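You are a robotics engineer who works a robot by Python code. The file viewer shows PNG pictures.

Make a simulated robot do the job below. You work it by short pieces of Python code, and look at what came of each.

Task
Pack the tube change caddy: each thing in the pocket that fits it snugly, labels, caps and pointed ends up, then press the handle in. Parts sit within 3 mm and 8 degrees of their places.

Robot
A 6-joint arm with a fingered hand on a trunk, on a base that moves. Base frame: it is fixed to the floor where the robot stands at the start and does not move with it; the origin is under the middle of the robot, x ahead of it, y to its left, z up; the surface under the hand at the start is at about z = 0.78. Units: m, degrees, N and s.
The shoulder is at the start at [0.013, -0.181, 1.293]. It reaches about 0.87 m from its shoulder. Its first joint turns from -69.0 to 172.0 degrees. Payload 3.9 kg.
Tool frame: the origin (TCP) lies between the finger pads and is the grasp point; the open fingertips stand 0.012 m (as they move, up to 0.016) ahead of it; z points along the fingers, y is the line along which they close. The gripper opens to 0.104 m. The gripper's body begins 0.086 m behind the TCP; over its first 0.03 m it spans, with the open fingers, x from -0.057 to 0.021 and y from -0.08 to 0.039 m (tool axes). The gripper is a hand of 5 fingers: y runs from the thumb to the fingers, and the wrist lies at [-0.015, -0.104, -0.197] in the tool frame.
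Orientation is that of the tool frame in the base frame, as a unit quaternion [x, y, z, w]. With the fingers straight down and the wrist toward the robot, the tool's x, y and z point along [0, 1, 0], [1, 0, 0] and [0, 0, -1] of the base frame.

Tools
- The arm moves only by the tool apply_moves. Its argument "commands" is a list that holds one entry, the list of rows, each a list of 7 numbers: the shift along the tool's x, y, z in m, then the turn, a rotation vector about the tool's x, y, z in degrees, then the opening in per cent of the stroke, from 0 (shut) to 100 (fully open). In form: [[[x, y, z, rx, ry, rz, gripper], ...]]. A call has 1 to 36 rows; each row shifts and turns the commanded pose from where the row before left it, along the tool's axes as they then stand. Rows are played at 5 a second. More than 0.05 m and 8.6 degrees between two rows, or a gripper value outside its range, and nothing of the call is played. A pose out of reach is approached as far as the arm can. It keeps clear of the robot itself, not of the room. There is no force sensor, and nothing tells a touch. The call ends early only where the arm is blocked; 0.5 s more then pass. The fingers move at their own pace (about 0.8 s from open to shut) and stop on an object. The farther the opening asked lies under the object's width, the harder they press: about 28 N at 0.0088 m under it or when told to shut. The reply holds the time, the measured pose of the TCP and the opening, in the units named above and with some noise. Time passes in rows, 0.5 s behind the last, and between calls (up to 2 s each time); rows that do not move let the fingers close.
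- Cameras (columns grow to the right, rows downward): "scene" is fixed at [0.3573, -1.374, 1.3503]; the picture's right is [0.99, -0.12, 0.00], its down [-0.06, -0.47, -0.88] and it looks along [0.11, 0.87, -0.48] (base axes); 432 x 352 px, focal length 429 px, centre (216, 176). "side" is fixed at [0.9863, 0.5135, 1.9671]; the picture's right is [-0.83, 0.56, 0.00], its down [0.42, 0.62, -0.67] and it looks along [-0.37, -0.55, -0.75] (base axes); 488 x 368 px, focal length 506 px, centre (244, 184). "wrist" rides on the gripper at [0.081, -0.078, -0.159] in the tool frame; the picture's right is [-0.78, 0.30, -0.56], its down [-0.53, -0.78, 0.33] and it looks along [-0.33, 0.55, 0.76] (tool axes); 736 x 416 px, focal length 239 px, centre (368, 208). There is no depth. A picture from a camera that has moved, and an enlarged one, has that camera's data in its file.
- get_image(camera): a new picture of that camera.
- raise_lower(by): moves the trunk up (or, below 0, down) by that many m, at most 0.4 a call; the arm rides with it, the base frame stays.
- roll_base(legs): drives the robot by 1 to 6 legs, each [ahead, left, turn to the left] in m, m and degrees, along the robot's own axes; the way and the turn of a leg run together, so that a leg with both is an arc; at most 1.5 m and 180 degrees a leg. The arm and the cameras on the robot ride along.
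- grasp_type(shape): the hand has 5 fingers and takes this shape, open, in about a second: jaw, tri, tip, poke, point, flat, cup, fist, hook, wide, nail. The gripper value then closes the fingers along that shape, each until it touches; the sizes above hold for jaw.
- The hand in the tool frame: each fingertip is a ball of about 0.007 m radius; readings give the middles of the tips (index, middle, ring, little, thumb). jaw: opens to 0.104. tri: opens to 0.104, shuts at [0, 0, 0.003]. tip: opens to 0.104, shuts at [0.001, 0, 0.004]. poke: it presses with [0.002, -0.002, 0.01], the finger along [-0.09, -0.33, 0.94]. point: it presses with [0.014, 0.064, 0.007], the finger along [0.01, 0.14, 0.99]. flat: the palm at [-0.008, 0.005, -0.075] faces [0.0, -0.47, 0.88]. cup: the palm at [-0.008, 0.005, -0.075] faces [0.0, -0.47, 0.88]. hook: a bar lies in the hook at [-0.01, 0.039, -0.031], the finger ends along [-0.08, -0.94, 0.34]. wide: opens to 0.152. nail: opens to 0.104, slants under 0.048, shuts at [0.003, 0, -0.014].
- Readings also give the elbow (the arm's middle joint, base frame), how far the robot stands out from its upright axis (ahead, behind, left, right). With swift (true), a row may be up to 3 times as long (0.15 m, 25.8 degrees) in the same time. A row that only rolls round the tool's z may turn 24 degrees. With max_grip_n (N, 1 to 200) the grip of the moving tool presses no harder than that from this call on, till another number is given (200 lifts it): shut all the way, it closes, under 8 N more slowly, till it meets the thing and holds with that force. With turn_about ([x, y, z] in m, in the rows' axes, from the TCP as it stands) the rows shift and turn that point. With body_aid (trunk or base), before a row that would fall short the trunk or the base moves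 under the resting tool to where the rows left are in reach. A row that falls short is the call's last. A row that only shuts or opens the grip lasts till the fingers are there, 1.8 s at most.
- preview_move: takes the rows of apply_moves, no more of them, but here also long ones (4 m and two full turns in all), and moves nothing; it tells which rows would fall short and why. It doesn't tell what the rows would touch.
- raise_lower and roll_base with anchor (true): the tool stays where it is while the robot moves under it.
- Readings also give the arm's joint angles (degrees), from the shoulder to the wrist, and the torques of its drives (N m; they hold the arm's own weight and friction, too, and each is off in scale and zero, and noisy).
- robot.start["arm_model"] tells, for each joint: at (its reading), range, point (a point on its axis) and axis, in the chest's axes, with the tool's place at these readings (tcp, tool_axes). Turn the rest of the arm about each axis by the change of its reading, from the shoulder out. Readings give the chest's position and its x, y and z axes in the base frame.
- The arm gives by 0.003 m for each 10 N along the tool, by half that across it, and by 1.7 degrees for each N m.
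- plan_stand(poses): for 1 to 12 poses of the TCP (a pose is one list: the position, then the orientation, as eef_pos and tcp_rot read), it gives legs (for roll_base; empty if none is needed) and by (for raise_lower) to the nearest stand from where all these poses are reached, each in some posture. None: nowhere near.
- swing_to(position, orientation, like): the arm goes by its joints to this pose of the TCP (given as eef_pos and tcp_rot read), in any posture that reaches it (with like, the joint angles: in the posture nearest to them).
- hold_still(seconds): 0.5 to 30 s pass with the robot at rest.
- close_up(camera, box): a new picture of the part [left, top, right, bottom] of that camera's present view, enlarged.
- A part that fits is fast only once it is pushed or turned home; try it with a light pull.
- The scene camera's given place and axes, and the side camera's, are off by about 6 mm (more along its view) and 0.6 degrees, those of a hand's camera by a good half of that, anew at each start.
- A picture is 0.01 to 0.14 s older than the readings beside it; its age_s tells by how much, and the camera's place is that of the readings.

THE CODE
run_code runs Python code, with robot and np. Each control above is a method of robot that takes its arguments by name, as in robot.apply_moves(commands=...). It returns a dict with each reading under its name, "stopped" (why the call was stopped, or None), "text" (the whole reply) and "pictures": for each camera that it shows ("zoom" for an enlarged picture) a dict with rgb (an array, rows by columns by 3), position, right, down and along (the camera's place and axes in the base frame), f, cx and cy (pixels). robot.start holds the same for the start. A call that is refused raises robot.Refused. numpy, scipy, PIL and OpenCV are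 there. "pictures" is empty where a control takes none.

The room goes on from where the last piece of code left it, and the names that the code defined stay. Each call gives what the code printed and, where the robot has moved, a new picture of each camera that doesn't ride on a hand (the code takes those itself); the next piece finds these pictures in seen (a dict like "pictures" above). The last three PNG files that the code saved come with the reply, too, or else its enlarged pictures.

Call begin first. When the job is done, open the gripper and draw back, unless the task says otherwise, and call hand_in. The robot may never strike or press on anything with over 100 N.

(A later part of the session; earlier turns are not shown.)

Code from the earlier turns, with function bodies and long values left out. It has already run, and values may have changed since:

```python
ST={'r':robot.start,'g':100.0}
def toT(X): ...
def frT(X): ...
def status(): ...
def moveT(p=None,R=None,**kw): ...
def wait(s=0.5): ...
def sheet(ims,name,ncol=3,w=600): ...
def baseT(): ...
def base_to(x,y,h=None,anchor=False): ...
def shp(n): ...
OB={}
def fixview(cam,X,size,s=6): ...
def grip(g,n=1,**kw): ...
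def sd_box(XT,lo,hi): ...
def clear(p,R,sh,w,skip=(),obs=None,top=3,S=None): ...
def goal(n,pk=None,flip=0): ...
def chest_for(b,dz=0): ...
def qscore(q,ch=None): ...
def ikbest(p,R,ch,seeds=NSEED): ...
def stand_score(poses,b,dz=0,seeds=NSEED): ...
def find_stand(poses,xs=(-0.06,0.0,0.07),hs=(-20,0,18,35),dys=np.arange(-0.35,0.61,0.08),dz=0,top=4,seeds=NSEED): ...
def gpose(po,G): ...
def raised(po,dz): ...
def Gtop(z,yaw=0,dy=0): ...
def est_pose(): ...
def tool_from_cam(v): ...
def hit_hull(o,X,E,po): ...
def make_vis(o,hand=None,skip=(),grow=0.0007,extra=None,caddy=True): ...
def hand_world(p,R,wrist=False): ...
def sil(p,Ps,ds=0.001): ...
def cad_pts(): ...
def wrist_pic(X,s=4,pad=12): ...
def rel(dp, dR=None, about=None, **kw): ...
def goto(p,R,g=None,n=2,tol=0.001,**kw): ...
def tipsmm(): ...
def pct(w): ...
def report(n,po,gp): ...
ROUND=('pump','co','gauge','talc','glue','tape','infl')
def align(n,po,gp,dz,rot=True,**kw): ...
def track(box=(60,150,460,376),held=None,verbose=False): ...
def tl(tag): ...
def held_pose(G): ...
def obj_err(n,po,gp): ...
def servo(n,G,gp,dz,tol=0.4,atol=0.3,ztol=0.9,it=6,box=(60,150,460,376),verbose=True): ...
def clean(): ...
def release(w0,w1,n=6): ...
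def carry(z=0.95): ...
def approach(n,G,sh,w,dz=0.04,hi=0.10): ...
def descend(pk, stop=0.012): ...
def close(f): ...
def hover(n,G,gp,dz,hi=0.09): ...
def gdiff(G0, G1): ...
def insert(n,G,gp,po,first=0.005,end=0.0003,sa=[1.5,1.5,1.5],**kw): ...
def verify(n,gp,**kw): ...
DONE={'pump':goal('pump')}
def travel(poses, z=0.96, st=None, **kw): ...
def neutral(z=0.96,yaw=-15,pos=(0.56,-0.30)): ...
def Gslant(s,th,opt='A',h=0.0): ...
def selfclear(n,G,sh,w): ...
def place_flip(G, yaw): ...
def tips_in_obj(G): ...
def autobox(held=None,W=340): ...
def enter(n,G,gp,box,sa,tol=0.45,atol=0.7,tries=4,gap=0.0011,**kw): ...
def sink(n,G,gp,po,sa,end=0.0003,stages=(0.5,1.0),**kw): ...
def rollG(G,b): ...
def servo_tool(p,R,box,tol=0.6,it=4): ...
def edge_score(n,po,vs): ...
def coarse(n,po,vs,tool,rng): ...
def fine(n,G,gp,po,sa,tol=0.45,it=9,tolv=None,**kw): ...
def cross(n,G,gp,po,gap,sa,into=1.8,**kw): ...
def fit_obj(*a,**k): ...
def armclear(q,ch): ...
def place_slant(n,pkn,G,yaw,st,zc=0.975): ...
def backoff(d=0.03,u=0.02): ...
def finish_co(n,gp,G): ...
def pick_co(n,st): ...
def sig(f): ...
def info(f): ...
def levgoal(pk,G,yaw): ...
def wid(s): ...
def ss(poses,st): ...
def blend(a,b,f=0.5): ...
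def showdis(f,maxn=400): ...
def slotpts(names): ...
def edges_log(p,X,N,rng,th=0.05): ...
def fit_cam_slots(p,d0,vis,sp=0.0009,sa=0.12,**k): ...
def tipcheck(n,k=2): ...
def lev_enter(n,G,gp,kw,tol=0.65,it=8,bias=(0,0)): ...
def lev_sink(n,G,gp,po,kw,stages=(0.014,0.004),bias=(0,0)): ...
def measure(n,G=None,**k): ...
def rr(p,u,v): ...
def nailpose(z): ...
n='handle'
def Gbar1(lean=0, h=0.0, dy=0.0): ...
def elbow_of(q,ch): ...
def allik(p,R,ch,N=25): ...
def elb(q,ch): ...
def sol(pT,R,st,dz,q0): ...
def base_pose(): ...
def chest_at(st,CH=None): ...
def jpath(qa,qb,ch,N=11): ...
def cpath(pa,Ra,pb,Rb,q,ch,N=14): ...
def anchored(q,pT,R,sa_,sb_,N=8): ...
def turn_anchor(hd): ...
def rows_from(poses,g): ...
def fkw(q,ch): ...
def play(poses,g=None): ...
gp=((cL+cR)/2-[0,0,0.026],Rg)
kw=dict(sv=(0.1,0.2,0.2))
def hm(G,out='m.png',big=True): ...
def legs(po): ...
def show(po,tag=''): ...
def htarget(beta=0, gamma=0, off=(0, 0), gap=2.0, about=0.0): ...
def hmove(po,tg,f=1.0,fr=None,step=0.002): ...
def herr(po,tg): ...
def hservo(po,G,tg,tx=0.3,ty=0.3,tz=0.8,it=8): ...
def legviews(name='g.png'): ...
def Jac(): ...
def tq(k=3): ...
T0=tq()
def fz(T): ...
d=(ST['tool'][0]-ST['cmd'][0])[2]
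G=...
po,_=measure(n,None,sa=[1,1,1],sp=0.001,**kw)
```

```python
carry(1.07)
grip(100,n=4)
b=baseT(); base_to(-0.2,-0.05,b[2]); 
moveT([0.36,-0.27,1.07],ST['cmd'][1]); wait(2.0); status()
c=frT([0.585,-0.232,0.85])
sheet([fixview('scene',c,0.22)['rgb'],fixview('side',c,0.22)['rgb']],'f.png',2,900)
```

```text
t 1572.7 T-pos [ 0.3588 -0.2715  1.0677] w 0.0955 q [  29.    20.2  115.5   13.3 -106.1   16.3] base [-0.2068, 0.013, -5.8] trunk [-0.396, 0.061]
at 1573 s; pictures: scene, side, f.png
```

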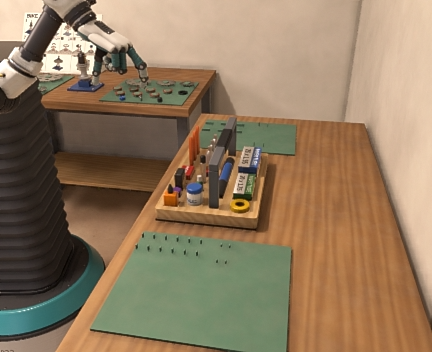

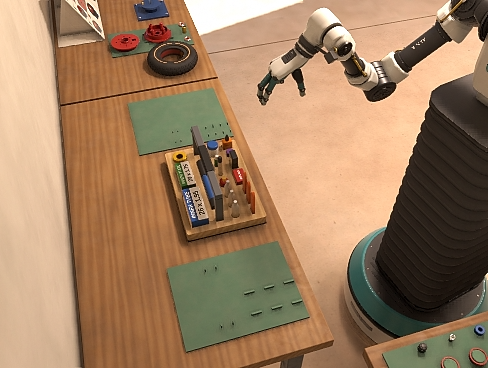

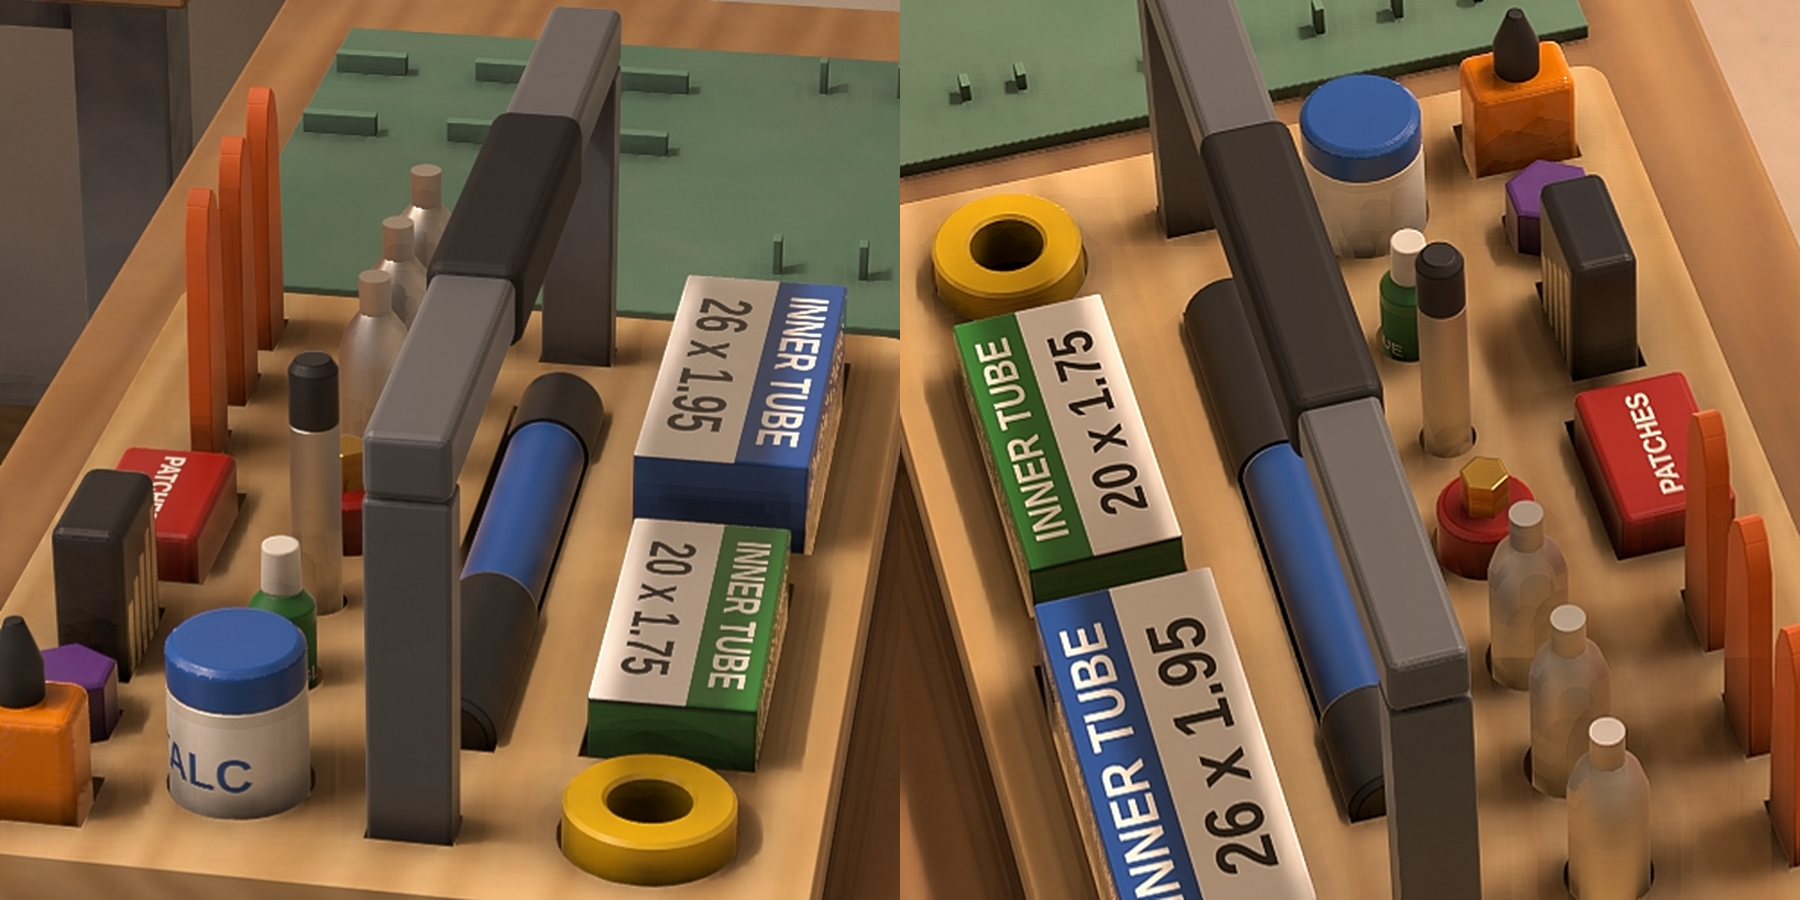

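Request:
hand_in()

```text
Handed in.
```

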